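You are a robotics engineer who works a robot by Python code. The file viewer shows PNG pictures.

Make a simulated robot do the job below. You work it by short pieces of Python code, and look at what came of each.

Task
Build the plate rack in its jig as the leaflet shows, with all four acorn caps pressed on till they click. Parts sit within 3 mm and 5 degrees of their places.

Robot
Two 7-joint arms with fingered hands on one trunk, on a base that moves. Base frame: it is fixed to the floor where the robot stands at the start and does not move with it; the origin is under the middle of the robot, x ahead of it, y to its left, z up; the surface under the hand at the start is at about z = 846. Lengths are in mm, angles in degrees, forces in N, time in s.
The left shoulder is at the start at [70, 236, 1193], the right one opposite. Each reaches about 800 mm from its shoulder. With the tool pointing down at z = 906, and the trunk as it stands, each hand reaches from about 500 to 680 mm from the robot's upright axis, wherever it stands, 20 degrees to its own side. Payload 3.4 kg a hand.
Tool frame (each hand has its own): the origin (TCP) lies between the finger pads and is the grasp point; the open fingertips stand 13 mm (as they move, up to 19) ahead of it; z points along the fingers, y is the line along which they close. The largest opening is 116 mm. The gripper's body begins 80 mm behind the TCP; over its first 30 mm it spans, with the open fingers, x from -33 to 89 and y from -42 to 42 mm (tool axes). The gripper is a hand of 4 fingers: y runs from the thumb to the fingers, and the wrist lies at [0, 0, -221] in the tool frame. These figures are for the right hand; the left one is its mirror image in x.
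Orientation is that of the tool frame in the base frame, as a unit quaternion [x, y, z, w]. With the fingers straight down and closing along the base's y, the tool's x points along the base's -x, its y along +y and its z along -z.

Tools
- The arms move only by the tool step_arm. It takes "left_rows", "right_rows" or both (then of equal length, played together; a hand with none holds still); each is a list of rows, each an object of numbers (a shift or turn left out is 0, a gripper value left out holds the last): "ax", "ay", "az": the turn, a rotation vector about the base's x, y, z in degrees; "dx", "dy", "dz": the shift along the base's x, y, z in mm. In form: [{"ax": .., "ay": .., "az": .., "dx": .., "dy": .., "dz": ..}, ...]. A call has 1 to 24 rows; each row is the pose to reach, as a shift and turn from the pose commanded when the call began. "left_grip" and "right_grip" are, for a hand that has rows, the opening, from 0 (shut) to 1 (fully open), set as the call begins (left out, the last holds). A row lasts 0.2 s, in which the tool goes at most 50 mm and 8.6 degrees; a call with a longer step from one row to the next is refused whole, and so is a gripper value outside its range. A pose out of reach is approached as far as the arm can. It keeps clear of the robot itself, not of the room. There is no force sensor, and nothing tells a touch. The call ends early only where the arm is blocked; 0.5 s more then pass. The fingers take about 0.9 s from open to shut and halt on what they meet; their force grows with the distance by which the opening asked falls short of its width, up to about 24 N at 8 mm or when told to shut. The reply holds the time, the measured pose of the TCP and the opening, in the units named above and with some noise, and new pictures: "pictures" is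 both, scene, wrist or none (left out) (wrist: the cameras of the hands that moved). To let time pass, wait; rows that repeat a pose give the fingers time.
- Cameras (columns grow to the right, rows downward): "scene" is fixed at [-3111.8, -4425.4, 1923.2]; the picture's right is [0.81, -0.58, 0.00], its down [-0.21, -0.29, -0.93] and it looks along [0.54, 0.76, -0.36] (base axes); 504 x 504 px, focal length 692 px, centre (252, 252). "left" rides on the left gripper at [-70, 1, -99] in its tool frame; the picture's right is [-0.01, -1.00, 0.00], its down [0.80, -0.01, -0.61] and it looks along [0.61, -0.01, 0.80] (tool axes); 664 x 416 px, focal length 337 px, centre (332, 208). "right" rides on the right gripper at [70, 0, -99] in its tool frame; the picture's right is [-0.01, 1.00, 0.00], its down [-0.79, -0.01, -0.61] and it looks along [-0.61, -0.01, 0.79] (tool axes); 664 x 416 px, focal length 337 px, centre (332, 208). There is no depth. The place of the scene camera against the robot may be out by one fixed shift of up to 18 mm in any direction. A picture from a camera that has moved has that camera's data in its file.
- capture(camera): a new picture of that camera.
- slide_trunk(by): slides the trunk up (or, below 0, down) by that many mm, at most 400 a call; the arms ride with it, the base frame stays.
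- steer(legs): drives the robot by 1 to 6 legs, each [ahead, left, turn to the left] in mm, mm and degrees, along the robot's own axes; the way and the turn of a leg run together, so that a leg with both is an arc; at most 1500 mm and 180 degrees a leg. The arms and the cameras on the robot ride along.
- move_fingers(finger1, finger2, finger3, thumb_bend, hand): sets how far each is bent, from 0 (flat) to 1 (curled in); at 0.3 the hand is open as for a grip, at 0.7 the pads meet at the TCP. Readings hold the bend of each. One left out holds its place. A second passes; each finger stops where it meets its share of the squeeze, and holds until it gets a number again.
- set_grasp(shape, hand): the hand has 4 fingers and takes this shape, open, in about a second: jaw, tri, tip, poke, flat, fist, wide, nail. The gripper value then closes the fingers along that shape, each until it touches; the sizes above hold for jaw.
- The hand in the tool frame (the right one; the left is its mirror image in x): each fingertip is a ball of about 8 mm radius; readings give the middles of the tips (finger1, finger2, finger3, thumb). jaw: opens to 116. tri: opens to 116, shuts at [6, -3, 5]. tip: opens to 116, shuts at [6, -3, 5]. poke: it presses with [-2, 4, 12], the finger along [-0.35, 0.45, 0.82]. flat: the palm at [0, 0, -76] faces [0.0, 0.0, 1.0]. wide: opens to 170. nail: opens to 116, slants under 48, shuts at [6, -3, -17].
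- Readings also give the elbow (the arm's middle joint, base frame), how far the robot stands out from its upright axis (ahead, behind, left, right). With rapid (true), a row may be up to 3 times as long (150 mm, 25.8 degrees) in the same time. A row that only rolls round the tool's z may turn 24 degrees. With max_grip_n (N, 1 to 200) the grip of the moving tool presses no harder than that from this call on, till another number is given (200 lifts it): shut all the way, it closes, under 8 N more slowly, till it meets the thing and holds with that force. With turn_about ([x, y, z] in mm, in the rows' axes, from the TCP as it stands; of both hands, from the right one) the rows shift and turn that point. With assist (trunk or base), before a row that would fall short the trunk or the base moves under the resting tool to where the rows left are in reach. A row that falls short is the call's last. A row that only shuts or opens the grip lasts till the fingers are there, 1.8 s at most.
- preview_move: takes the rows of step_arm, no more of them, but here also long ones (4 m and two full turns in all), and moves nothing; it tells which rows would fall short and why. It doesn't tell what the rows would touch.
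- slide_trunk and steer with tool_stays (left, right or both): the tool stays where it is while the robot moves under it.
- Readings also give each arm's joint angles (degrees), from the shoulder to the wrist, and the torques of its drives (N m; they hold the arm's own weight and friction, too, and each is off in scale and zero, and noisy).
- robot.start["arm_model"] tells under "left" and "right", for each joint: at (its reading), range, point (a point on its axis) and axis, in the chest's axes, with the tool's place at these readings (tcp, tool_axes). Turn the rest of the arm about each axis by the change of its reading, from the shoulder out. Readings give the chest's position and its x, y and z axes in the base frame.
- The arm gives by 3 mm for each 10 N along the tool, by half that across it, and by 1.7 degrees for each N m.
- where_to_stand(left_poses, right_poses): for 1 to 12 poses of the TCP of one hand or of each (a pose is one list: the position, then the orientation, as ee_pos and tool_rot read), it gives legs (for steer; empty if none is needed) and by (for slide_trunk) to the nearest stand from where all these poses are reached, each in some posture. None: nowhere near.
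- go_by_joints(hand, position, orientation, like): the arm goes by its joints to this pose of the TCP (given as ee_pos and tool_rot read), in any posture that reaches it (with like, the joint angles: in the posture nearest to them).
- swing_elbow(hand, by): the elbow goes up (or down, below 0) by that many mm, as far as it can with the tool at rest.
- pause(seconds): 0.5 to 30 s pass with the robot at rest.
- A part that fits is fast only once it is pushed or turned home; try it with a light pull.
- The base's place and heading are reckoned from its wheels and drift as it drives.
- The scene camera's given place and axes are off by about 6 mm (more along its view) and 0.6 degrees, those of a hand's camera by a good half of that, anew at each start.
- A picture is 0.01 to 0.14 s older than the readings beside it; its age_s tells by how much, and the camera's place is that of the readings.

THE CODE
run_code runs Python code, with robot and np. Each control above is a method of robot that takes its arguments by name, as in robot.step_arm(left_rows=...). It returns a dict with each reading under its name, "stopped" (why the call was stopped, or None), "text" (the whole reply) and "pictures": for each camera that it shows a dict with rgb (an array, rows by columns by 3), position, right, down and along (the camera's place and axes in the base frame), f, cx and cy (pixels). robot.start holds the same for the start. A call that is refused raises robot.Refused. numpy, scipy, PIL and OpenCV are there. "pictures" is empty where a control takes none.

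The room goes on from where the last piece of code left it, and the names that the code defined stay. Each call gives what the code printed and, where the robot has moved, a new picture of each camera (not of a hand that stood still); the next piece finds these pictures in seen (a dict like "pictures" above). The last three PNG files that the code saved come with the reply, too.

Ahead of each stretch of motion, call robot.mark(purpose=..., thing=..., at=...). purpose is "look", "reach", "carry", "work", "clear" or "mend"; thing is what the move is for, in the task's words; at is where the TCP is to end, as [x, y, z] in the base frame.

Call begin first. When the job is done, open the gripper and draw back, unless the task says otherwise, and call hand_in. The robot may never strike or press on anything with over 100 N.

Request:
begin()

```text
The code runs in /workdir/runs/start0.
time_s: 0.0
left_ee_pos: [404.6, -75.8, 1112.0]
left_tool_rot: [0.0, 1.0, 0.001, -0.002]
left_gripper_width: 116.1
left_shape: jaw
left_bend: [0.3, 0.3, 0.3, 0.3]
left_fingertips: [[-18.5, 65.9, 4.5], [19.5, 66.0, 4.5], [19.2, -65.8, 5.1], [-18.9, -66.1, 5.3]]
left_joint angles: [97.6, -0.1, -72.8, 81.2, -84.9, 108.0, -6.7]
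left_joint torques: [12.19, 0.1, 5.67, -0.46, -0.19, 0.3, -0.07]
left_elbow: [339.2, 209.9, 1238.1]
right_ee_pos: [316.7, -347.6, 1089.3]
right_tool_rot: [0.0, 1.0, 0.0, -0.001]
right_gripper_width: 115.9
right_shape: jaw
right_bend: [0.3, 0.3, 0.3, 0.3]
right_fingertips: [[18.6, 66.2, 5.1], [-18.1, 65.9, 5.1], [-18.9, -65.6, 5.1], [18.9, -65.8, 3.8]]
right_joint angles: [25.3, 121.2, -11.5, 130.9, -58.0, 83.8, 119.0]
right_joint torques: [3.97, 8.65, 5.2, -1.4, 0.02, 0.1, 0.06]
right_elbow: [34.7, -473.6, 1330.4]
trunk travel left (down, up): [-700.0, 240.0]
robot x, y, heading: [-0.8, 1.6, 0.0]
stands out: [500.0, 263.0, 293.0, 552.0]
chest position: [2.3, -1.7, 1192.8]
chest axes: [[1.0, 0.0, -0.0021], [0.0, 1.0, 0.0016], [0.0021, -0.0016, 1.0]]
at 0 s; pictures: scene, right, left
```

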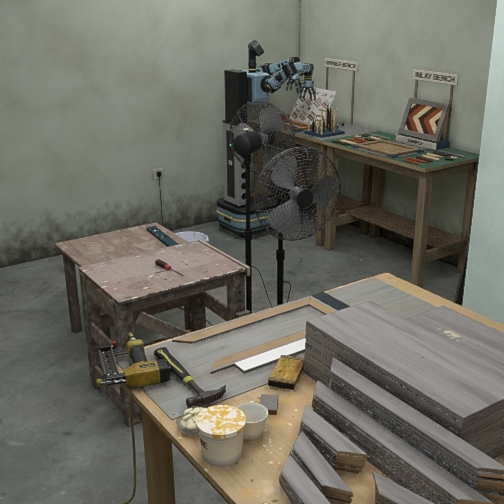

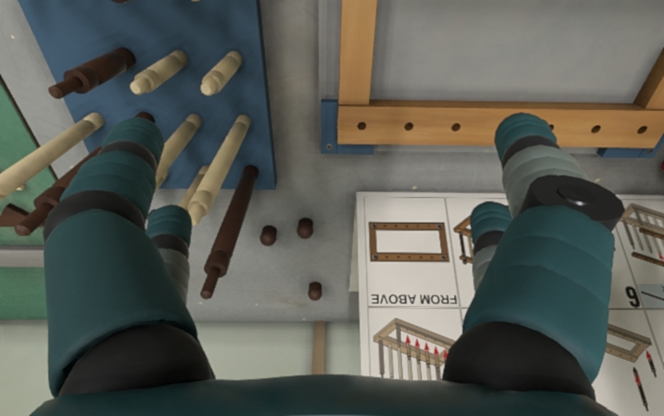

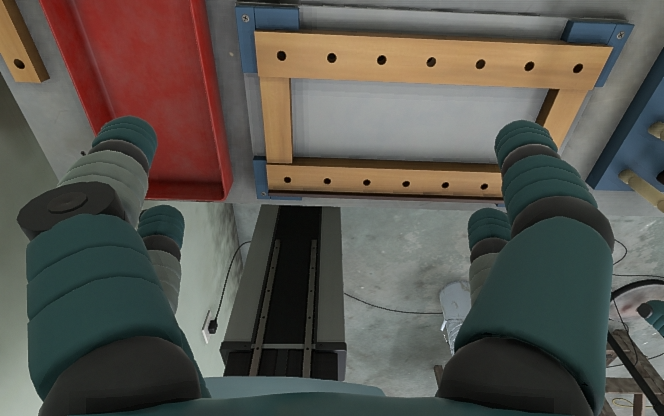

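```python
from PIL import Image
import cv2, json
s=robot.start
print(s.keys())
for k,p in s['pictures'].items():
    print(k,{a:(np.round(b,4).tolist() if a!='rgb' else b.shape) for a,b in p.items() if not isinstance(b,str)})
print(json.dumps(s['arm_model'],default=lambda x:np.array(x).tolist()))
def save(img,name,sc=1,box=None):
    if box is not None: img=img[box[1]:box[3],box[0]:box[2]]
    Image.fromarray(cv2.resize(img,None,fx=sc,fy=sc,interpolation=cv2.INTER_CUBIC)).save(name)
P=s['pictures']
save(P['scene']['rgb'],'a.png',5,(220,20,490,220))
save(P['right']['rgb'][::-1,::-1],'b.png',2)
save(P['left']['rgb'],'c.png',2)
```

```text
dict_keys(['stopped', 'text', 'time_s', 'left_ee_pos', 'left_tool_rot', 'left_gripper_width', 'left_shape', 'left_bend', 'left_fingertips', 'left_joint angles', 'left_joint torques', 'left_elbow', 'right_ee_pos', 'right_tool_rot', 'right_gripper_width', 'right_shape', 'right_bend', 'right_fingertips', 'right_joint angles', 'right_joint torques', 'right_elbow', 'trunk travel left (down, up)', 'robot x, y, heading', 'stands out', 'chest position', 'chest axes', 'pictures', 'arm_model'])
scene {'position': [-3111.8, -4425.4, 1923.2], 'right': [0.8126, -0.5828, 0.0], 'down': [-0.2091, -0.2916, -0.9334], 'along': [0.544, 0.7585, -0.3588], 'f': 692.4, 'cx': 252.0, 'cy': 252.0, 'age_s': 0.118, 'rgb': (504, 504, 3)}
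right {'position': [245.6, -347.4, 1187.5], 'right': [0.0098, 1.0, 0.0006], 'down': [0.7948, -0.0081, 0.6067], 'along': [0.6067, -0.0055, -0.7949], 'f': 337.2, 'cx': 332.0, 'cy': 208.0, 'age_s': 0.11, 'rgb': (416, 664, 3)}
left {'position': [474.8, -76.6, 1210.7], 'right': [0.0101, -1.0, -0.002], 'down': [-0.7945, -0.0092, 0.6072], 'along': [-0.6072, -0.0045, -0.7945], 'f': 337.2, 'cx': 332.0, 'cy': 208.0, 'age_s': 0.134, 'rgb': (416, 664, 3)}
{"left": {"at": [97.6, -0.15, -72.84, 81.15, -84.89, 107.95, -6.74], "range": [[-66.0, 170.0], [-23.0, 147.0], [-147.0, 147.0], [2.0, 144.0], [-164.0, 164.0], [-115.0, 115.0], [-172.0, 172.0]], "point": [[67.5, 171.1, 0.0], [67.5, 238.0, -0.2], [148.8, 237.8, 10.9], [337.4, 210.0, 45.0], [376.4, 122.5, 77.7], [399.3, -72.4, 141.8], [399.4, -72.5, 86.8]], "axis": [[0.0, -1.0, 0.0016], [-0.1343, 0.0016, 0.9909], [-0.9909, 0.0023, -0.1343], [0.1275, -0.2966, -0.9464], [-0.1109, 0.944, -0.3108], [0.9931, 0.1176, 0.0029], [-0.0032, 0.0023, 1.0]], "slides": [false, false, false, false, false, false, false], "tcp": [400.0, -72.9, -79.6], "tool_axes": [[-1.0, -0.0003, -0.0032], [-0.0002, 1.0, -0.0023], [0.0032, -0.0023, -1.0]]}, "right": {"at": [25.25, 121.23, -11.46, 130.93, -58.02, 83.83, 119.04], "range": [[-66.0, 170.0], [-23.0, 147.0], [-147.0, 147.0], [2.0, 144.0], [-164.0, 164.0], [-115.0, 115.0], [-172.0, 172.0]], "point": [[67.5, -167.3, 0.5], [67.5, -234.2, 0.6], [49.3, -304.3, 39.2], [34.3, -470.8, 136.8], [131.9, -444.4, 141.6], [311.4, -344.9, 119.6], [311.5, -345.0, 64.6]], "axis": [[0.0, -1.0, 0.0016], [-0.9036, -0.0007, -0.4285], [-0.2222, -0.8543, 0.4699], [-0.1795, 0.5095, 0.8415], [0.8696, 0.4822, -0.1065], [-0.4853, 0.8743, -0.0036], [0.0026, -0.0026, -1.0]], "slides": [false, false, false, false, false, false, false],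 "tcp": [311.9, -345.4, -101.8], "tool_axes": [[-1.0, 0.0001, -0.0026], [0.0001, 1.0, -0.0026], [0.0026, -0.0026, -1.0]]}}
at 0 s; pictures: a.png, b.png, c.png
```

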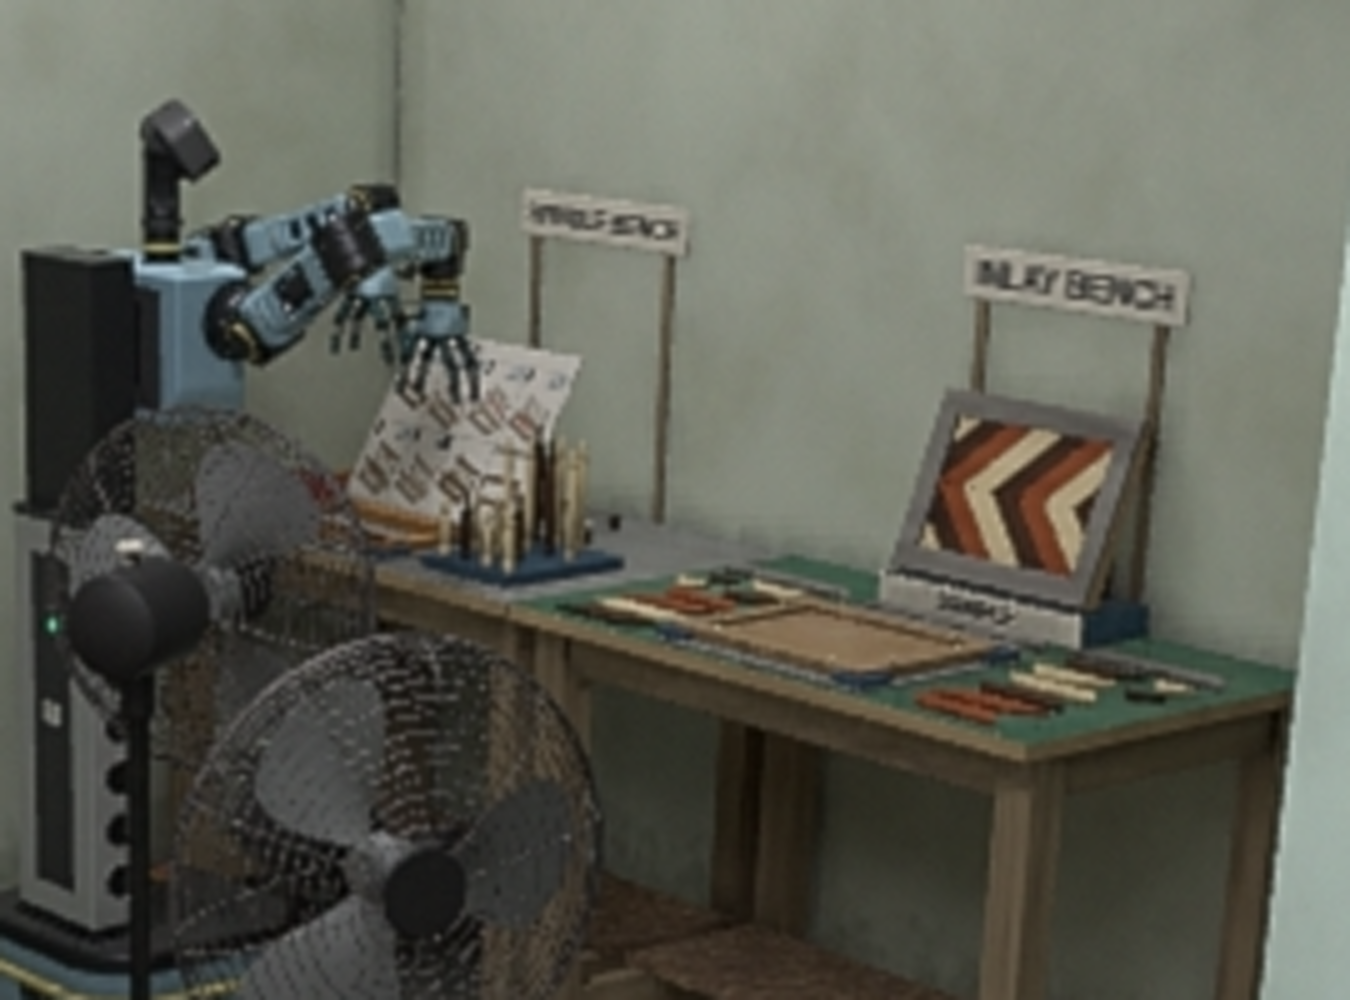

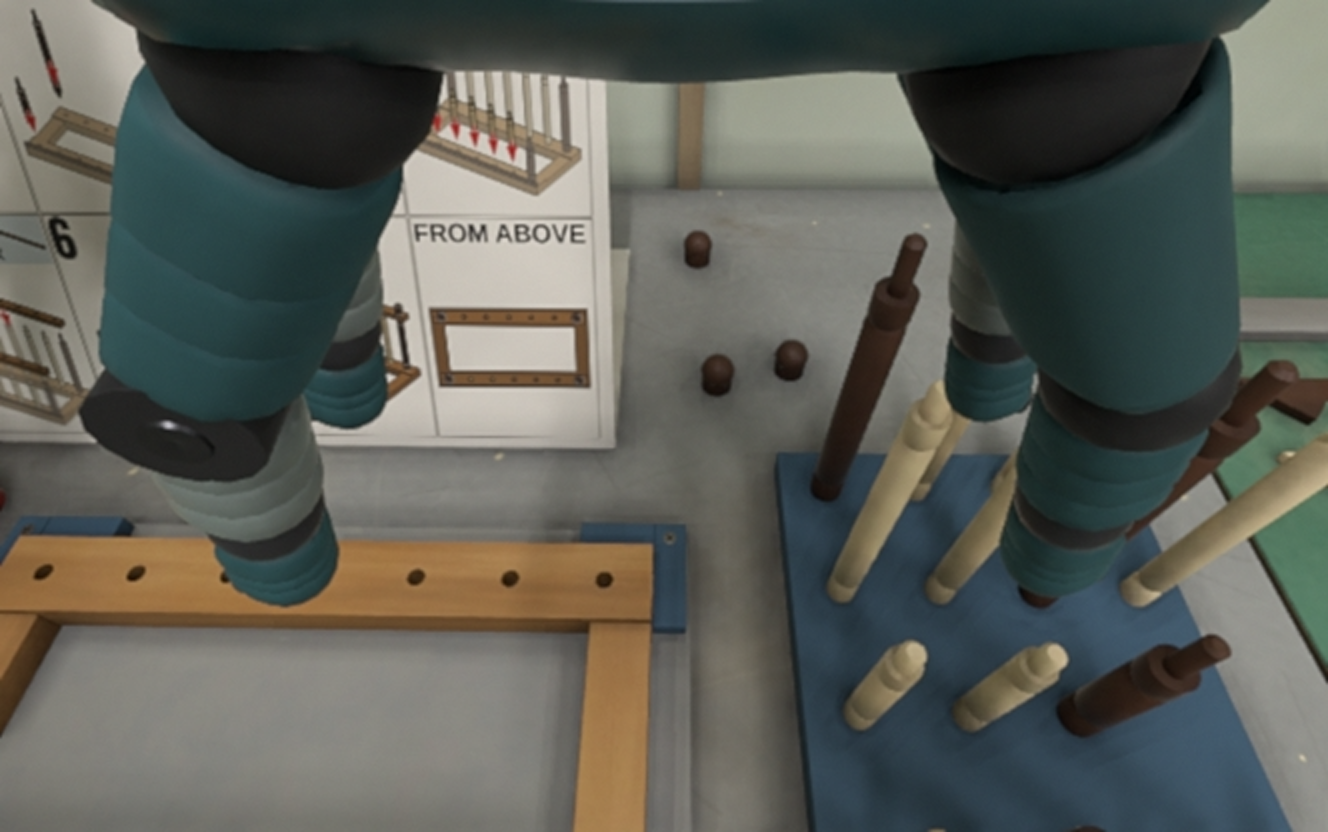

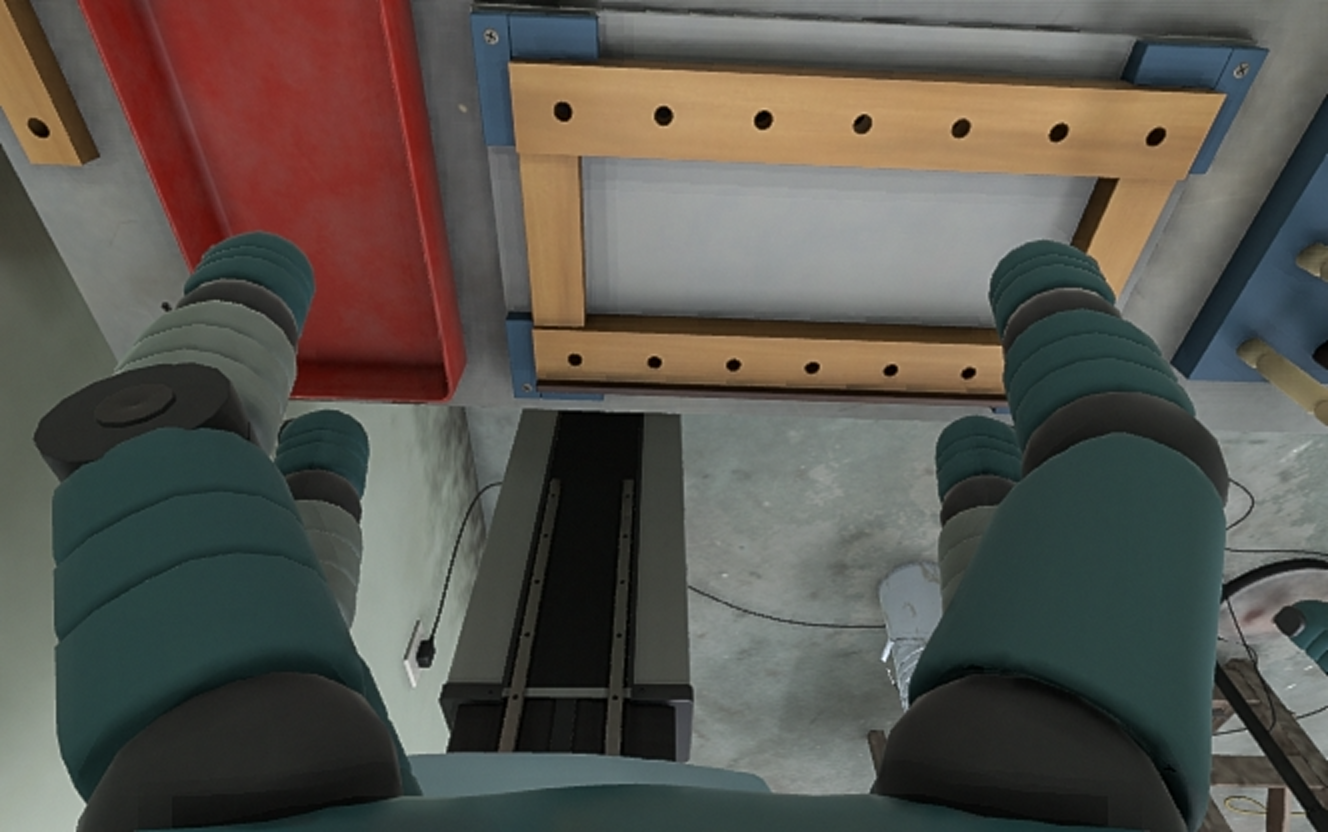

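```python
from scipy.spatial.transform import Rotation as Rot
np.set_printoptions(precision=1,suppress=True,linewidth=160)
def ray(p,u,v):
    d=np.array(p['along'])+np.array(p['right'])*(u-p['cx'])/p['f']+np.array(p['down'])*(v-p['cy'])/p['f']
    return np.array(p['position'],float),d/np.linalg.norm(d)
def hit(p,u,v,z):
    o,d=ray(p,u,v); return o+d*(z-o[2])/d[2]
def proj(p,X):
    d=np.array(X,float)-np.array(p['position'])
    w=d@np.array(p['along'])
    return np.stack([p['cx']+p['f']*(d@np.array(p['right']))/w,p['cy']+p['f']*(d@np.array(p['down']))/w],-1)
def tri(obs):
    A=np.zeros((3,3));b=np.zeros(3)
    for p,u,v in obs:
        o,d=ray(p,u,v);M=np.eye(3)-np.outer(d,d);A+=M;b+=M@o
    X=np.linalg.solve(A,b)
    return X,[np.round(proj(p,X)-np.array([u,v]),1).tolist() for p,u,v in obs]
L0,R0,S0=P['left'],P['right'],P['scene']
print(tri([(L0,578,68),(R0,361.5,126)]))
print(tri([(L0,529.5,66),(R0,408.5,126.5)]))
print(tri([(L0,480,64),(R0,456,127.5)]))
print(tri([(L0,281.5,55.5),(R0,642.5,130)]))
print(tri([(L0,332,57.5),(R0,595.5,129)]))
for u,v in [(281.5,55.5),(332,57.5),(382,60),(431,62),(480,64),(529.5,66),(578,68),(287.5,180),(327,181),(367,182.5),(406,184),(445,185),(484,186.5)]:
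    print(hit(L0,u,v,866))
print('leaflet',hit(R0,356,192,846),hit(R0,664,195,846))
for u,v in [(268,235),(305,228),(314,291)]: print('cap',hit(R0,u,v,855))
print('stand',hit(R0,275,189,860),hit(R0,259,0,860),hit(R0,20,0,860))
print('rail',hit(L0,19,64,860),'tray',hit(L0,225,200,860),hit(L0,205,0,860),hit(L0,40,0,860))
print(proj(S0,[[530,-340,846],[530,0,846],[650,-340,1100]]))
```

```text
(array([ 386.5, -318.1,  865.2]), [[1.2, -0.7], [0.6, -0.8]])
(array([ 387.7, -270.2,  864.8]), [[1.0, -0.7], [0.7, -0.7]])
(array([ 389.2, -221.6,  864.7]), [[1.1, -0.9], [0.9, -0.8]])
(array([394.6, -28.7, 863.6]), [[0.6, -0.9], [1.2, -0.6]])
(array([393.2, -77.3, 863.2]), [[0.6, -0.8], [1.0, -0.6]])
[394.4 -28.4 866. ]
[393.1 -76.7 866. ]
[ 391.3 -124.9  866. ]
[ 390.  -172.4  866. ]
[ 388.7 -220.2  866. ]
[ 387.4 -268.8  866. ]
[ 386.  -316.8  866. ]
[253.4 -24.3 866. ]
[252.5 -72.1 866. ]
[ 250.9 -120.7  866. ]
[ 249.3 -168.4  866. ]
[ 248.3 -216.3  866. ]
[ 246.7 -264.5  866. ]
leaflet [ 481.8 -320.   846. ] [490.2  61.6 846. ]
cap [ 543.4 -434.7  855. ]
cap [ 531.7 -385.1  855. ]
cap [ 658.6 -378.8  855. ]
stand [ 466.9 -416.2  860. ] [ 277.6 -408.2  860. ] [ 275.7 -606.6  860. ]
rail [382.4 232.7 860. ] tray [218.1  59.2 860. ] [438.5  36.8 860. ] [437.  183.9 860. ]
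[[325.3 132. ]
 [298.  125.4]
 [338.   98.1]]
at 0 s; pictures: none, as the robot has not moved
```

```python
def hity(p,u,v,y):
    o,d=ray(p,u,v); return o+d*(y-o[1])/d[1]
print(hity(S0,336,91,-320), hity(S0,321,126,-320))
state={'left':(np.array(s['left_ee_pos']),Rot.from_quat(s['left_tool_rot'])),'right':(np.array(s['right_ee_pos']),Rot.from_quat(s['right_tool_rot']))}
DOWN=Rot.from_quat([0,1,0,0])
def RZ(a): return Rot.from_euler('z',a,degrees=True)
def RY(a): return Rot.from_euler('y',a,degrees=True)
def RX(a): return Rot.from_euler('x',a,degrees=True)
def row(hand,pos,rot):
    p0,r0=state[hand]
    d=np.array(pos,float)-p0; a=np.degrees((rot*r0.inv()).as_rotvec())
    return dict(dx=float(d[0]),dy=float(d[1]),dz=float(d[2]),ax=float(a[0]),ay=float(a[1]),az=float(a[2]))
r=robot.preview_move(right_rows=[row('right',[390,-165,1080],RY(-15)*DOWN)],left_rows=[row('left',[430,230,1112],DOWN)])
print(r['text'])
print((RY(-15)*DOWN).as_matrix())
```

```text
[ 643.7 -320.  1153. ] [ 500.7 -320.   893.7]
every row is in reach
left fingertips at the last pose, as now bent (base frame): [[448.0, 297.0, 1107.0], [410.0, 297.0, 1107.0], [410.0, 165.0, 1107.0], [448.0, 165.0, 1107.0]]
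right fingertips at the last pose, as now bent (base frame): [[371.0, -99.0, 1071.0], [408.0, -99.0, 1081.0], [408.0, -231.0, 1081.0], [371.0, -231.0, 1071.0]]
[[-1.   0.   0.3]
 [ 0.   1.   0. ]
 [-0.3  0.  -1. ]]
at 0 s; pictures: scene
```

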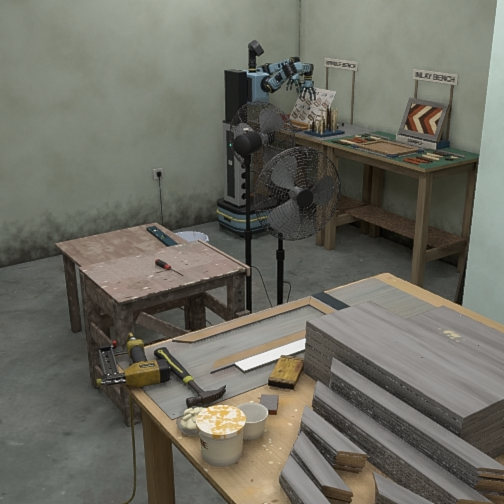

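```python
from scipy.spatial.transform import Slerp
last=s
def interp(p0,r0,wps,vmax=42,wmax=7.5,n=None):
    """poses along a polyline of waypoints (pos,rot), even pace"""
    pts=[(np.array(p0,float),r0)]+[(np.array(p,float),r) for p,r in wps]
    c=[0]
    for (pa,ra),(pb,rb) in zip(pts[:-1],pts[1:]):
        c.append(c[-1]+max(np.linalg.norm(pb-pa)/vmax,np.degrees((rb*ra.inv()).magnitude())/wmax,1e-6))
    N=n or max(1,int(np.ceil(c[-1])))
    out=[]
    for t in np.linspace(0,c[-1],N+1)[1:]:
        i=min(np.searchsorted(c,t,side='left')-1,len(pts)-2);i=max(i,0)
        f=(t-c[i])/(c[i+1]-c[i]);(pa,ra),(pb,rb)=pts[i],pts[i+1]
        out.append((pa+(pb-pa)*f,Rot.from_rotvec((rb*ra.inv()).as_rotvec()*f)*ra))
    return out
def meas(hand,r=None):
    r=r or last
    return np.array(r[hand+'_ee_pos']),Rot.from_quat(r[hand+'_tool_rot'])
def report(hand):
    p,q=meas(hand);pc,qc=state[hand]
    print(hand,'pos',p,'err',p-pc,'roterr',np.round(np.degrees((q*qc.inv()).as_rotvec()),2).tolist(),'w',last[hand+'_gripper_width'],'J',last[hand+'_joint angles'],'stop',last['stopped'])
def play(poses,pictures='none',quiet=False,**kw):
    """poses: dict hand->list of (pos,rot)"""
    global last
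    N=len(next(iter(poses.values())))
    for i in range(0,N,24):
        a={h+'_rows':[row(h,p,q) for p,q in v[i:i+24]] for h,v in poses.items()}
        k=dict(kw) if i==0 else {}
        last=robot.step_arm(pictures=pictures if i+24>=N else 'none',**a,**k)
        for h,v in poses.items(): state[h]=(np.array(v[i:i+24][-1][0],float),v[i:i+24][-1][1])
        if last['stopped']:
            print('STOPPED',last['text']);break
    if not quiet:
        for h in poses: report(h)
    return last
def go(left=None,right=None,vmax=42,wmax=7.5,**kw):
    w={h:v for h,v in (('left',left),('right',right)) if v is not None}
    N=max(len(interp(*state[h],v,vmax,wmax)) for h,v in w.items())
    return play({h:interp(*state[h],v,vmax,wmax,N) for h,v in w.items()},**kw)
robot.mark(purpose='look',thing='leaflet and rails',at=[400,-200,1120])
r=go(left=[([480,260,1130],RY(-37)*DOWN)],right=[([400,-200,1120],RY(-18)*DOWN)],pictures='wrist')
L1,R1=r['pictures']['left'],r['pictures']['right']
save(R1['rgb'][::-1,::-1],'b.png',2.4)
save(L1['rgb'],'c.png',2)
```

```text
STOPPED time_s: 1.2
left_ee_pos: [420.2, -7.2, 1113.2]
left_tool_rot: [0.001, 0.998, 0.0, 0.067]
left_gripper_width: 116.1
left_shape: jaw
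left_bend: [0.3, 0.3, 0.3, 0.3]
left_fingertips: [[-18.5, 65.9, 4.5], [19.5, 66.0, 4.5], [19.2, -65.8, 5.1], [-18.9, -66.1, 5.3]]
left_joint angles: [105.6, 17.0, -81.6, 98.1, -80.9, 99.2, -7.7]
left_joint torques: [11.38, -0.04, 5.88, -1.98, -0.31, 0.37, -0.1]
left_elbow: [328.1, 288.2, 1268.2]
right_ee_pos: [332.2, -316.0, 1097.1]
right_tool_rot: [-0.001, 0.999, -0.001, 0.035]
right_gripper_width: 115.9
right_shape: jaw
right_bend: [0.3, 0.3, 0.3, 0.3]
right_fingertips: [[18.6, 66.2, 5.1], [-18.1, 65.9, 5.1], [-18.9, -65.6, 5.1], [18.9, -65.8, 3.8]]
right_joint angles: [16.8, 120.9, 0.5, 132.6, -58.2, 80.3, 126.5]
right_joint torques: [4.86, 8.02, 5.16, -1.57, -0.06, 0.05, 0.04]
right_elbow: [58.5, -472.4, 1338.0]
left joints allow a turn about the tool's z of: [160.0, -180.0]
right joints allow a turn about the tool's z of: [60.0, -300.0]
trunk travel left (down, up): [-701.0, 239.0]
robot x, y, heading: [-0.8, 1.6, 0.0]
stands out: [499.0, 263.0, 343.0, 552.0]
chest position: [2.4, -4.0, 1193.7]
chest axes: [[1.0, 0.0002, -0.0014], [-0.0002, 1.0, 0.0027], [0.0014, -0.0027, 1.0]]
stopped in row 4 (left hand): the arm was blocked; the commanded pose is now the measured one
left pos [ 420.2   -7.2 1113.2] err [ -59.8 -267.2  -16.8] roterr [0.04, 29.32, -0.11] w 116.1 J [105.6, 17.0, -81.6, 98.1, -80.9, 99.2, -7.7] stop stopped in row 4 (left hand): the arm was blocked; the commanded pose is now the measured one
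right pos [ 332.2 -316.  1097.1] err [ -67.8 -116.   -22.9] roterr [-0.13, 13.99, 0.1] w 115.9 J [16.8, 120.9, 0.5, 132.6, -58.2, 80.3, 126.5] stop stopped in row 4 (left hand): the arm was blocked; the commanded pose is now the measured one
at 1 s; pictures: scene, right, left, b.png, c.png
```

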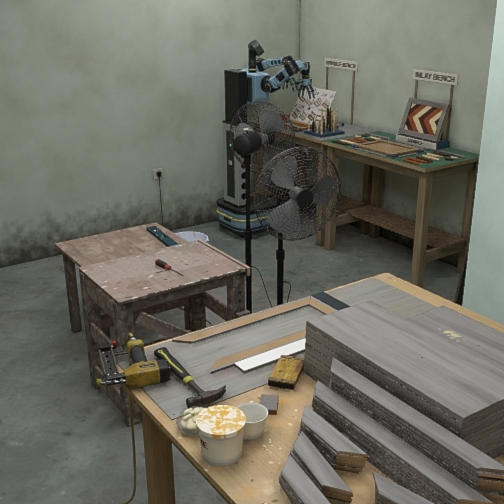

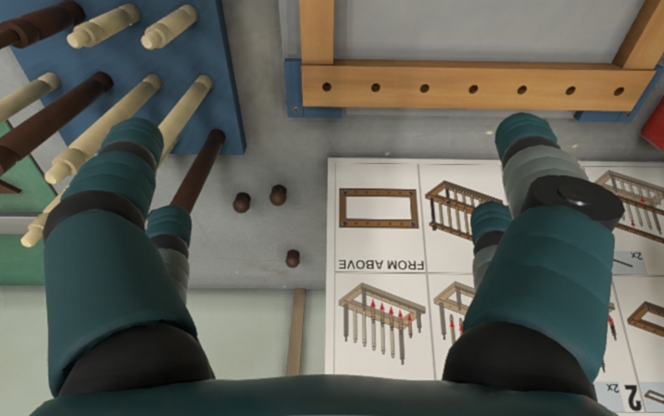

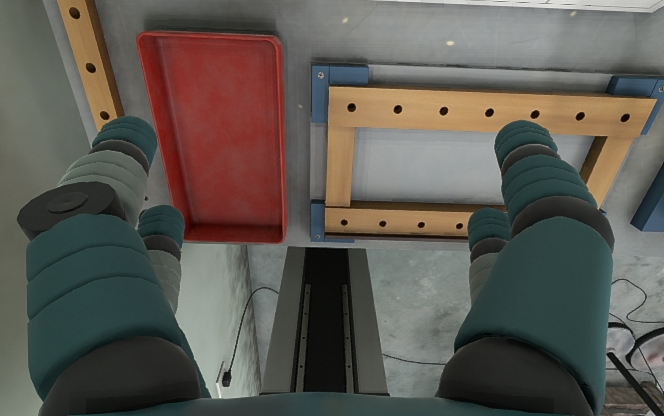

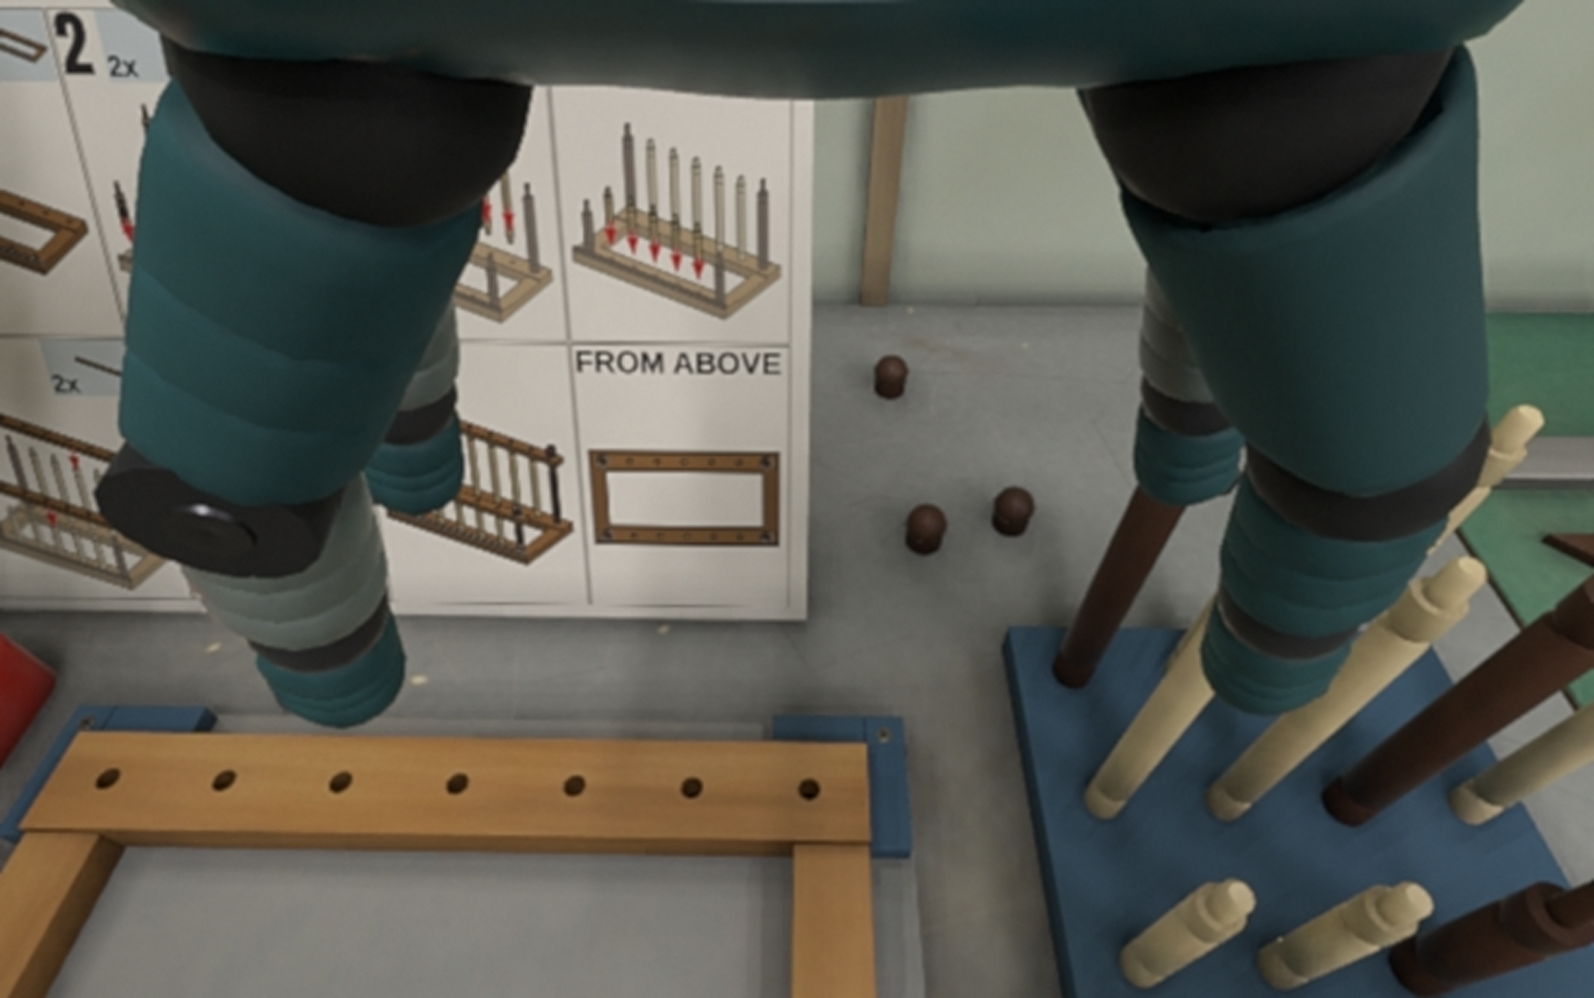

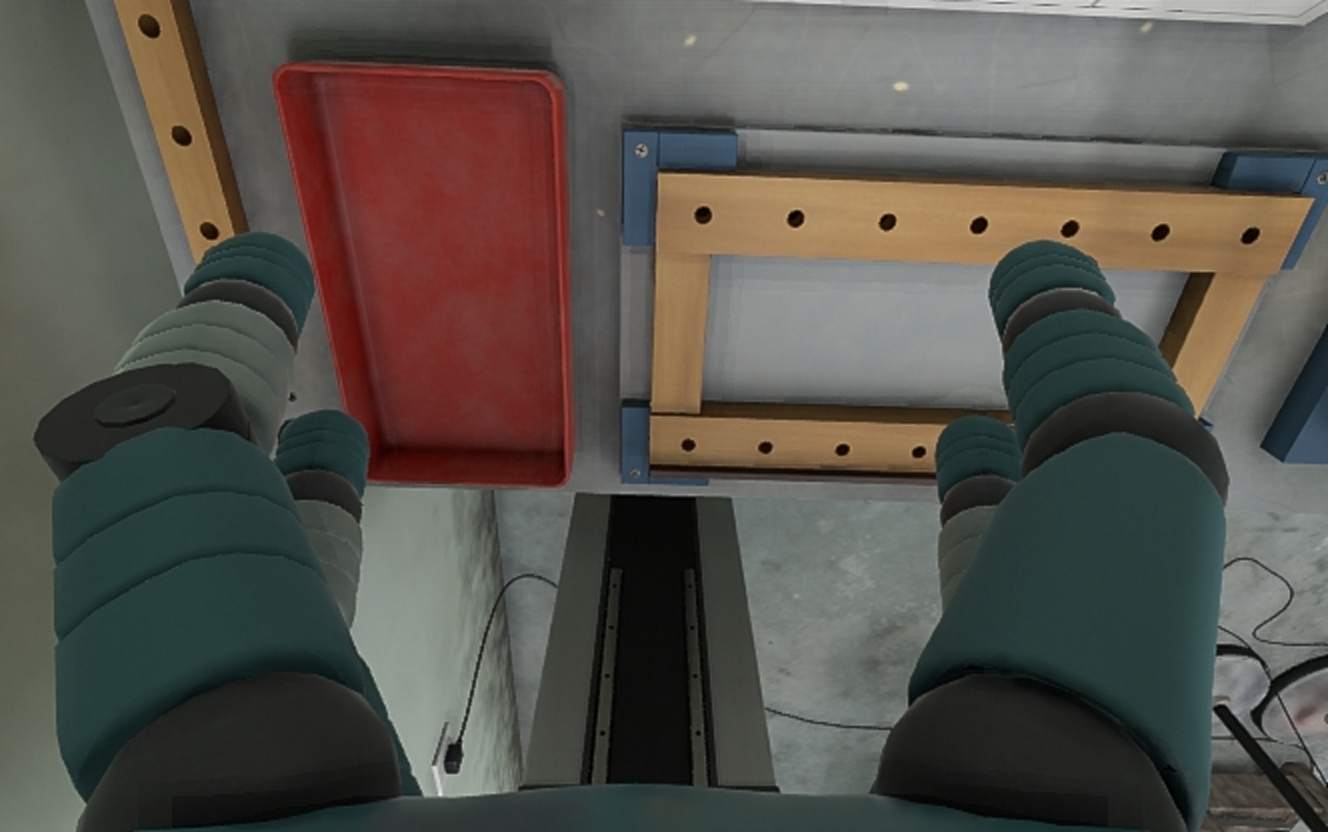

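```python
def resync(h):
    state[h]=meas(h)
resync('left');resync('right')
print('wall/floor',hit(L1,247.5,247,0),hit(L1,257,340,0),hit(L0,233,205,0),hit(L0,243,275,0))
print('table left edge',hit(L1,43,0,846),hit(L1,93,140,846),hit(L0,0,68,846),hit(L0,58,178,846))
print('table front',hit(L1,247,246,846),hit(L1,450,252,846))
print('socket',tri([(L0,213,327),(L1,227,378)]))
for u,v in [(75,13),(90.5,68),(104.5,115.5)]: print('rail hole',hit(L1,u,v,860))
print('tray',[hit(L1,u,v,866) for u,v in [(138,33),(282,35),(286,242),(186,241)]])
print('back edge',hit(R1,260,290,846),hit(R1,320,290,846))
save(seen['scene']['rgb'],'a.png',6,(200,20,380,250))
```

```text
wall/floor [-418.7  361.6    0. ] [-1030.8   382.8     0. ] [-438.7  361.4    0. ] [-905.6  386.6    0. ]
table left edge [487.7 266.  846. ] [350.8 265.7 846. ] [374.5 266.9 846. ] [240.2 271.7 846. ]
table front [202.1 106.6 846. ] [ 193.2 -173.1  846. ]
socket (array([-625.9,  351. ,  491.6]), [[-0.1, -0.8], [0.1, 0.9]])
rail hole [477.1 230.5 860. ]
rail hole [429.6 232.6 860. ]
rail hole [382.5 234.  860. ]
tray [array([461.2, 173.6, 866. ]), array([460.3,  38.9, 866. ]), array([223.2,  49.7, 866. ]), array([224.1, 177.8, 866. ])]
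back edge [ 746.2 -443.4  846. ] [ 747.1 -339.6  846. ]
at 1 s; pictures: a.png
```

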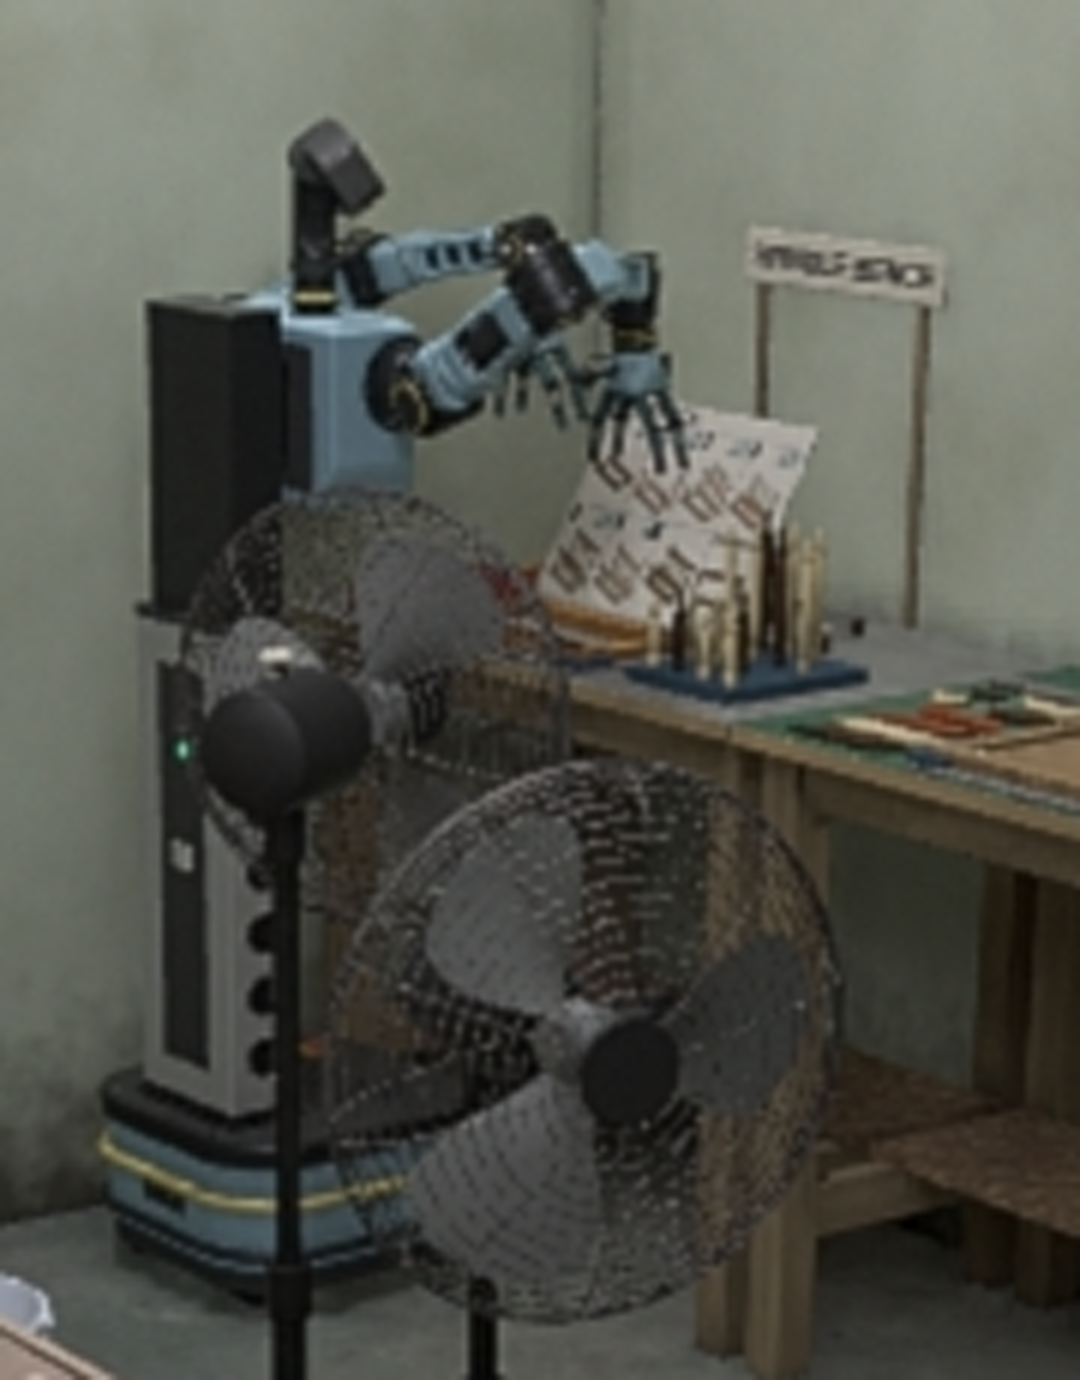

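```python
from scipy.optimize import least_squares
AM=s['arm_model']
def fk(hand,q,chest=None):
    m=AM[hand];T=np.eye(4);pts=[]
    for i in range(7):
        p=np.array(m['point'][i]);a=np.array(m['axis'][i]);a=a/np.linalg.norm(a)
        pts.append(T[:3,:3]@p+T[:3,3])
        Rm=Rot.from_rotvec(a*np.radians(q[i]-m['at'][i])).as_matrix()
        Ti=np.eye(4);Ti[:3,:3]=Rm;Ti[:3,3]=p-Rm@p;T=T@Ti
    tcp=T[:3,:3]@np.array(m['tcp'])+T[:3,3];Rt=T[:3,:3]@np.array(m['tool_axes']).T
    c=np.zeros(3) if chest is None else np.array(chest)
    return tcp+c,Rot.from_matrix(Rt),np.array(pts)+c
for h in ('left','right'):
    t,q,pts=fk(h,last[h+'_joint angles'],last['chest position']);print(h,t,last[h+'_ee_pos'],pts[3],last[h+'_elbow'])
    for e in (2,30,60,90,120,144):
        qq=list(AM[h]['at']);qq[3]=e;_,_,pp=fk(h,qq);print(e,round(np.linalg.norm(pp[5]-pp[1])),end='; ')
    print()
def ik(hand,pos,rot,chest,q0,w=0.01):
    rg=np.array(AM[hand]['range']);q0=np.clip(q0,rg[:,0]+2.1,rg[:,1]-2.1)
    def f(q):
        t,R_,_=fk(hand,q,chest);return np.r_[t-pos,np.degrees((R_*rot.inv()).as_rotvec())*3,w*(q-q0)]
    o=least_squares(f,q0,bounds=(rg[:,0]+2,rg[:,1]-2));return o.x,np.linalg.norm(o.fun[:6])
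for base in [(-60,-170),(-100,-170),(-60,-220)]:
    ch=[base[0]+2,base[1],1193];print(base)
    for pos in [(394,-28,1060),(394,-28,990),(253,-24,930),(247,-313,930),(240,-450,930),(440,-580,1000),(659,-379,860),(540,-400,860)]:
        q,e=ik('right',np.array(pos),DOWN,ch,np.array(last['right_joint angles']));print('  R',pos,q,round(e,1),fk('right',q,ch)[2][3])
    for pos,yaw in [((530,230,860),0),((390,-170,1030),-90),((250,-170,950),-90)]:
        q,e=ik('left',np.array(pos),RZ(yaw)*DOWN,ch,np.array(last['left_joint angles']));print('  L',pos,q,round(e,1),fk('left',q,ch)[2][3])
```

```text
left [ 418.3   -6.5 1114.7] [420.2, -7.2, 1113.2] [ 328.6  287.  1270.6] [328.1, 288.2, 1268.2]
2 578; 30 572; 60 529; 90 449; 120 339; 144 235; 
right [ 331.9 -314.8 1098.3] [332.2, -316.0, 1097.1] [  56.5 -472.5 1337.7] [58.5, -472.4, 1338.0]
2 578; 30 572; 60 529; 90 449; 120 339; 144 235; 
(-60, -170)
  R (394, -28, 1060) [-64.  145.   74.9 116.5 -74.7  46.6 169. ] 150.5 [ 228.3 -538.2 1292.7]
  R (394, -28, 990) [-64.  145.   66.1 119.2 -79.4  38.9 170. ] 160.8 [ 229.4 -539.4 1288.6]
  R (253, -24, 930) [-64.  145.   60.5 131.1 -75.7  33.8 170. ] 162.7 [ 229.8 -540.4 1286.1]
  R (247, -313, 930) [-45.  145.   37.3 138.1 -76.9  49.4 170. ] 5.0 [ 190.9 -546.6 1343.5]
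  R (240, -450, 930) [-15.9 118.6  -0.5 142.  -84.8  57.9 144.2] 3.1 [  72.6 -644.3 1311.9]
  R (440, -580, 1000) [-39.8 133.   17.2  84.6 -52.1  66.9  98.2] 0.0 [ 153.8 -598.3 1324.6]
  R (659, -379, 860) [-64.  145.   33.5  82.6 -63.1  29.4 120.5] 142.1 [ 229.4 -547.9 1274.9]
  R (540, -400, 860) [  64.3   24.1  -59.7   52.9 -119.7   90.2  112.5] 0.0 [ 250.1 -493.3 1094.7]
  L (530, 230, 860) [ 78.8  40.2 -92.5  44.2 -89.1  77.3 -85.9] 0.0 [ 232.5  222.6 1147.8]
  L (390, -170, 1030) [  94.9   15.2  -85.8   88.9  -85.3   95.7 -105.9] 0.0 [ 279.7  112.4 1218.7]
  L (250, -170, 950) [ 91.1  19.6 -95.  120.  -91.3  85.5 -79.5] 0.0 [ 276.8  132.7 1195.7]
(-100, -170)
  R (394, -28, 1060) [-64.  145.   73.2 112.9 -75.1  44.7 165.3] 160.3 [ 188.5 -538.4 1291.9]
  R (394, -28, 990) [-64.  145.   64.9 115.7 -79.4  37.4 166.7] 170.9 [ 189.5 -539.6 1288. ]
  R (253, -24, 930) [-64.  145.   60.2 128.1 -77.7  33.8 170. ] 164.2 [ 189.8 -540.5 1285.9]
  R (247, -313, 930) [-49.7 145.   40.4 130.4 -76.6  52.9 166.5] 0.0 [ 162.4 -545.6 1329.4]
  R (240, -450, 930) [-25.1 125.6   7.6 134.5 -79.   53.1 141.2] 0.0 [  63.9 -624.  1329.3]
  R (440, -580, 1000) [-49.5 139.1  21.5  71.1 -46.3  68.8  93.1] 0.0 [ 149.2 -575.  1312.6]
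  R (659, -379, 860) [-64.  145.   33.5  80.9 -63.1  26.9 119.5] 169.0 [ 189.4 -547.9 1274.9]
  R (540, -400, 860) [  75.7    5.2  -61.2   12.1 -119.5   81.4   95.5] 1.0 [ 239.2 -403.8 1139.6]
  L (530, 230, 860) [  78.3   21.8  -88.8   11.4  -89.4   76.6 -100.6] 8.7 [ 228.9  143.1 1140.4]
  L (390, -170, 1030) [  95.2   11.5  -86.6   77.3  -85.9   95.6 -113.8] 0.0 [ 241.9   94.7 1219.9]
  L (250, -170, 950) [ 90.7  19.8 -94.6 112.6 -91.   85.8 -87.1] 0.0 [ 236.6  133.8 1194.1]
(-60, -220)
  R (394, -28, 1060) [-64.  145.   74.2 117.9 -75.4  40.1 170. ] 185.5 [ 228.4 -588.2 1292.4]
  R (394, -28, 990) [-64.  145.   66.2 120.1 -79.1  33.9 170. ] 197.0 [ 229.3 -589.4 1288.6]
  R (253, -24, 930) [-64.  145.   61.2 131.4 -75.2  29.6 170. ] 200.2 [ 229.8 -590.3 1286.4]
  R (247, -313, 930) [-58.7 145.   52.  131.7 -76.5  57.3 170. ] 19.9 [ 221.  -592.3 1302.3]
  R (240, -450, 930) [-28.1 137.5  13.  142.  -75.9  45.2 153.2] 5.8 [ 130.8 -633.9 1362.8]
  R (440, -580, 1000) [-39.8 137.   19.3  89.9 -51.3  64.6 105.4] 0.0 [ 162.4 -633.4 1335.5]
  R (659, -379, 860) [-64.  145.   36.5  86.3 -67.2  28.2 126.7] 156.8 [ 229.7 -596.9 1276. ]
  R (540, -400, 860) [-64.  145.   36.   92.  -67.8  37.2 130.3] 79.1 [ 229.6 -597.1 1275.8]
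  L (530, 230, 860) [ 78.   37.1 -90.5  29.2 -88.   78.  -98. ] 0.0 [ 239.8  160.2 1143.8]
  L (390, -170, 1030) [  94.5   24.9  -85.3   96.2  -85.1   96.2 -108.2] 0.0 [ 268.6  107.4 1216.1]
  L (250, -170, 950) [ 91.4  30.8 -95.6 127.9 -92.   85.5 -82.9] 0.0 [ 259.   133.7 1196.4]
at 1 s; pictures: none, as the robot has not moved
```

```python
QR=np.array([95,30,-80,95,-85,90,120.]);QL=np.array([95,20,-80,80,-85,90,-60.])
for base in [(-80,-130),(-110,-130),(-80,-160)]:
    ch=[base[0]+2,base[1],1220];print(base)
    for pos,yaw in [((394,-28,1060),0),((394,-28,990),45),((253,-24,930),45),((247,-313,930),45),((240,-450,930),0),((240,-450,930),45),((240,-560,930),0),((440,-580,1000),0),((540,-400,860),0)]:
        q,e=ik('right',np.array(pos),RZ(yaw)*DOWN,ch,QR);print('  R',pos,yaw,q,round(e,1),fk('right',q,ch)[2][3])
ch=[-78,-140,1193]
q0=np.array(last['right_joint angles'])
q1,e=ik('right',np.array([380,-230,1130]),RY(-18)*DOWN,ch,QR);print(q1,e)
for f in np.linspace(0,1,9):
    t,R_,pp=fk('right',q0+(q1-q0)*f,ch);print(t,R_.apply([0,0,1]).round(2),pp[3])
```

```text
(-80, -130)
  R (394, -28, 1060) 0 [ 96.2  -8.1 -86.5  59.6 -85.9  95.3 158. ] 0.0 [ 254.5 -297.4 1251.5]
  R (394, -28, 990) 45 [ 88.9  -7.5 -90.3  61.2 -90.8  89.3 113.7] 0.0 [ 256.9 -300.2 1215.6]
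  R (253, -24, 930) 45 [ 82.7  -1.8 -96.1  94.  -97.6  84.6 141.6] 0.0 [ 259.5 -327.  1183.7]
  R (247, -313, 930) 45 [  81.    62.7  -96.3  135.8 -103.    83.   119.1] 0.0 [ 137.9 -594.3 1194.7]
  R (240, -450, 930) 0 [  79.8   91.7  -95.3  135.3 -100.8   79.   134.6] 0.0 [   9.  -638.5 1214.9]
  R (240, -450, 930) 45 [  79.7   91.7  -95.2  135.3 -100.8   78.9   89.6] 0.0 [   9.  -638.5 1214.9]
  R (240, -560, 930) 0 [ 80.8 103.4 -95.6 123.3 -96.2  76.8 110.6] 0.0 [ -45.9 -636.9 1223.9]
  R (440, -580, 1000) 0 [ 88.   63.9 -87.1  72.5 -91.1  90.8  98.6] 0.0 [ 135.7 -597.1 1217.6]
  R (540, -400, 860) 0 [ 75.6  21.3 -89.9  33.6 -93.1  76.2 102.7] 0.0 [ 246.7 -436.8 1155.6]
(-110, -130)
  R (394, -28, 1060) 0 [ 96.1 -13.  -86.4  46.6 -87.1  95.6 149.9] 0.0 [ 217.9 -274.9 1250.2]
  R (394, -28, 990) 45 [ 88.7 -12.1 -90.   48.7 -91.   89.4 105.8] 0.0 [ 220.9 -278.8 1215.3]
  R (253, -24, 930) 45 [ 82.9  -2.  -95.6  88.2 -96.8  84.4 135.9] 0.0 [ 229.5 -326.1 1184.7]
  R (247, -313, 930) 45 [  81.6   59.8  -95.5  129.3 -101.3   82.8  115.3] 0.0 [ 119.5 -586.4 1194.9]
  R (240, -450, 930) 0 [ 80.3  86.2 -94.4 129.  -99.3  79.5 133.7] 0.0 [   5.4 -635.2 1211.1]
  R (240, -450, 930) 45 [ 80.5  86.1 -94.6 129.  -99.3  79.5  88.7] 0.0 [   5.4 -635.2 1211.2]
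  R (240, -560, 930) 0 [ 81.1  97.1 -94.8 117.5 -95.3  77.5 110.9] 0.0 [ -46.3 -639.1 1219.6]
  R (440, -580, 1000) 0 [ 88.4  56.3 -87.3  60.8 -91.4  90.8  94.6] 0.0 [ 135.3 -575.7 1217.7]
  R (540, -400, 860) 0 [ 75.6   9.4 -85.5  11.4 -95.2  73.7  92.1] 11.4 [ 226.1 -380.7 1155.3]
(-80, -160)
  R (394, -28, 1060) 0 [ 96.4 -16.1 -86.4  49.  -86.4  95.4 155.4] 0.0 [ 242.5 -290.8 1251.2]
  R (394, -28, 990) 45 [ 88.8 -15.3 -90.2  50.9 -90.8  89.3 111.3] 0.0 [ 245.7 -294.2 1215.5]
  R (253, -24, 930) 45 [ 82.7  -8.2 -96.1  86.6 -96.8  84.4 140.5] 0.0 [ 253.7 -327.  1184.3]
  R (247, -313, 930) 45 [  81.3   55.6  -96.4  134.2 -102.9   83.7  124.5] 0.0 [ 165.  -603.9 1191.2]
  R (240, -450, 930) 0 [  79.6   86.7  -95.2  137.1 -101.8   79.9  141.5] 0.0 [  32.8 -665.6 1210.5]
  R (240, -450, 930) 45 [  79.8   86.6  -95.5  137.1 -101.8   79.9   96.5] 0.0 [  32.8 -665.6 1210.6]
  R (240, -560, 930) 0 [ 80.5 101.3 -95.5 127.4 -97.5  77.2 116.9] 0.0 [ -36.  -668.  1222.5]
  R (440, -580, 1000) 0 [ 87.9  63.1 -87.2  77.1 -91.   90.9 103.9] 0.0 [ 138.6 -625.3 1217.4]
  R (540, -400, 860) 0 [ 75.8  18.8 -90.3  34.7 -93.6  76.3 106.3] 0.0 [ 249.5 -455.5 1155.3]
[104.7  35.3 -79.4 109.1 -89.5  99.  163.5] 0.0022642523304651865
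[ 251.5 -450.8 1097.6] [ 0.1 -0.  -1. ] [ -23.9 -608.5 1337. ]
[ 268.2 -458.3 1098.4] [ 0.1  0.1 -1. ] [ -27.6 -632.4 1286.9]
[ 287.7 -450.7 1094.1] [ 0.2  0.2 -1. ] [ -11.9 -645.5 1238.9]
[ 309.7 -427.7 1090.2] [ 0.2  0.3 -0.9] [  20.7 -647.3 1200.5]
[ 331.5 -391.9 1090.2] [ 0.2  0.4 -0.9] [  65.1 -638.1 1177.4]
[ 349.9 -348.2 1095.4] [ 0.1  0.4 -0.9] [ 114.2 -618.4 1172.9]
[ 363.1 -302.8 1104.4] [ 0.2  0.3 -0.9] [ 160.7 -589.4 1187.3]
[ 372.1 -261.9 1115.9] [ 0.2  0.2 -1. ] [ 197.5 -552.4 1218.1]
[ 380. -230. 1130.] [ 0.3  0.  -0.9] [ 219.5 -509.3 1260.3]
at 1 s; pictures: none, as the robot has not moved
```

```python
print('white thing',hit(L0,457,283,0),hit(L0,445,330,0),'cable',hit(L0,345,293,0),hit(L0,440,313,0),'fan foot',hit(L0,612,300,0))
robot.mark(purpose='mend',thing='left elbow off the wall, stand in front of the jig',at=[340,-157,1113])
last=robot.steer(legs=[[-80,-150,0]])
print(last['text'])
resync('left');resync('right')
```

```text
white thing [-955.9 -768.4    0. ] [-1400.2  -798.1     0. ] cable [-1048.4  -162.2     0. ] [-1225.9  -731.1     0. ] fan foot [-1091.3 -1684.6     0. ]
time_s: 3.1
left_ee_pos: [340.1, -155.8, 1111.8]
left_tool_rot: [0.001, 0.998, 0.0, 0.069]
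left_gripper_width: 116.1
left_shape: jaw
left_bend: [0.3, 0.3, 0.3, 0.3]
left_fingertips: [[-18.5, 65.9, 4.5], [19.5, 66.0, 4.5], [19.2, -65.8, 5.1], [-18.9, -66.1, 5.3]]
left_joint angles: [105.6, 16.9, -81.7, 98.2, -81.2, 99.1, -7.6]
left_joint torques: [11.29, 1.06, 5.73, -1.8, -0.36, 0.25, -0.1]
left_elbow: [246.3, 140.2, 1270.2]
right_ee_pos: [252.1, -464.4, 1096.4]
right_tool_rot: [0.0, 0.999, -0.003, 0.034]
right_gripper_width: 115.9
right_shape: jaw
right_bend: [0.3, 0.3, 0.3, 0.3]
right_fingertips: [[18.6, 66.2, 5.1], [-18.1, 65.9, 5.1], [-18.9, -65.6, 5.1], [18.9, -65.8, 3.8]]
right_joint angles: [17.1, 120.9, 0.2, 132.7, -58.3, 80.5, 126.3]
right_joint torques: [4.35, 9.08, 5.24, -1.74, 0.07, -0.09, 0.09]
right_elbow: [-23.5, -617.9, 1334.8]
trunk travel left (down, up): [-701.0, 239.0]
robot x, y, heading: [-79.7, -147.3, -0.0]
stands out: [498.0, 263.0, 343.0, 552.0]
chest position: [-78.6, -151.5, 1193.9]
chest axes: [[1.0, 0.0003, -0.0013], [-0.0003, 1.0, 0.0026], [0.0013, -0.0026, 1.0]]
at 3 s; pictures: scene, right, left
```

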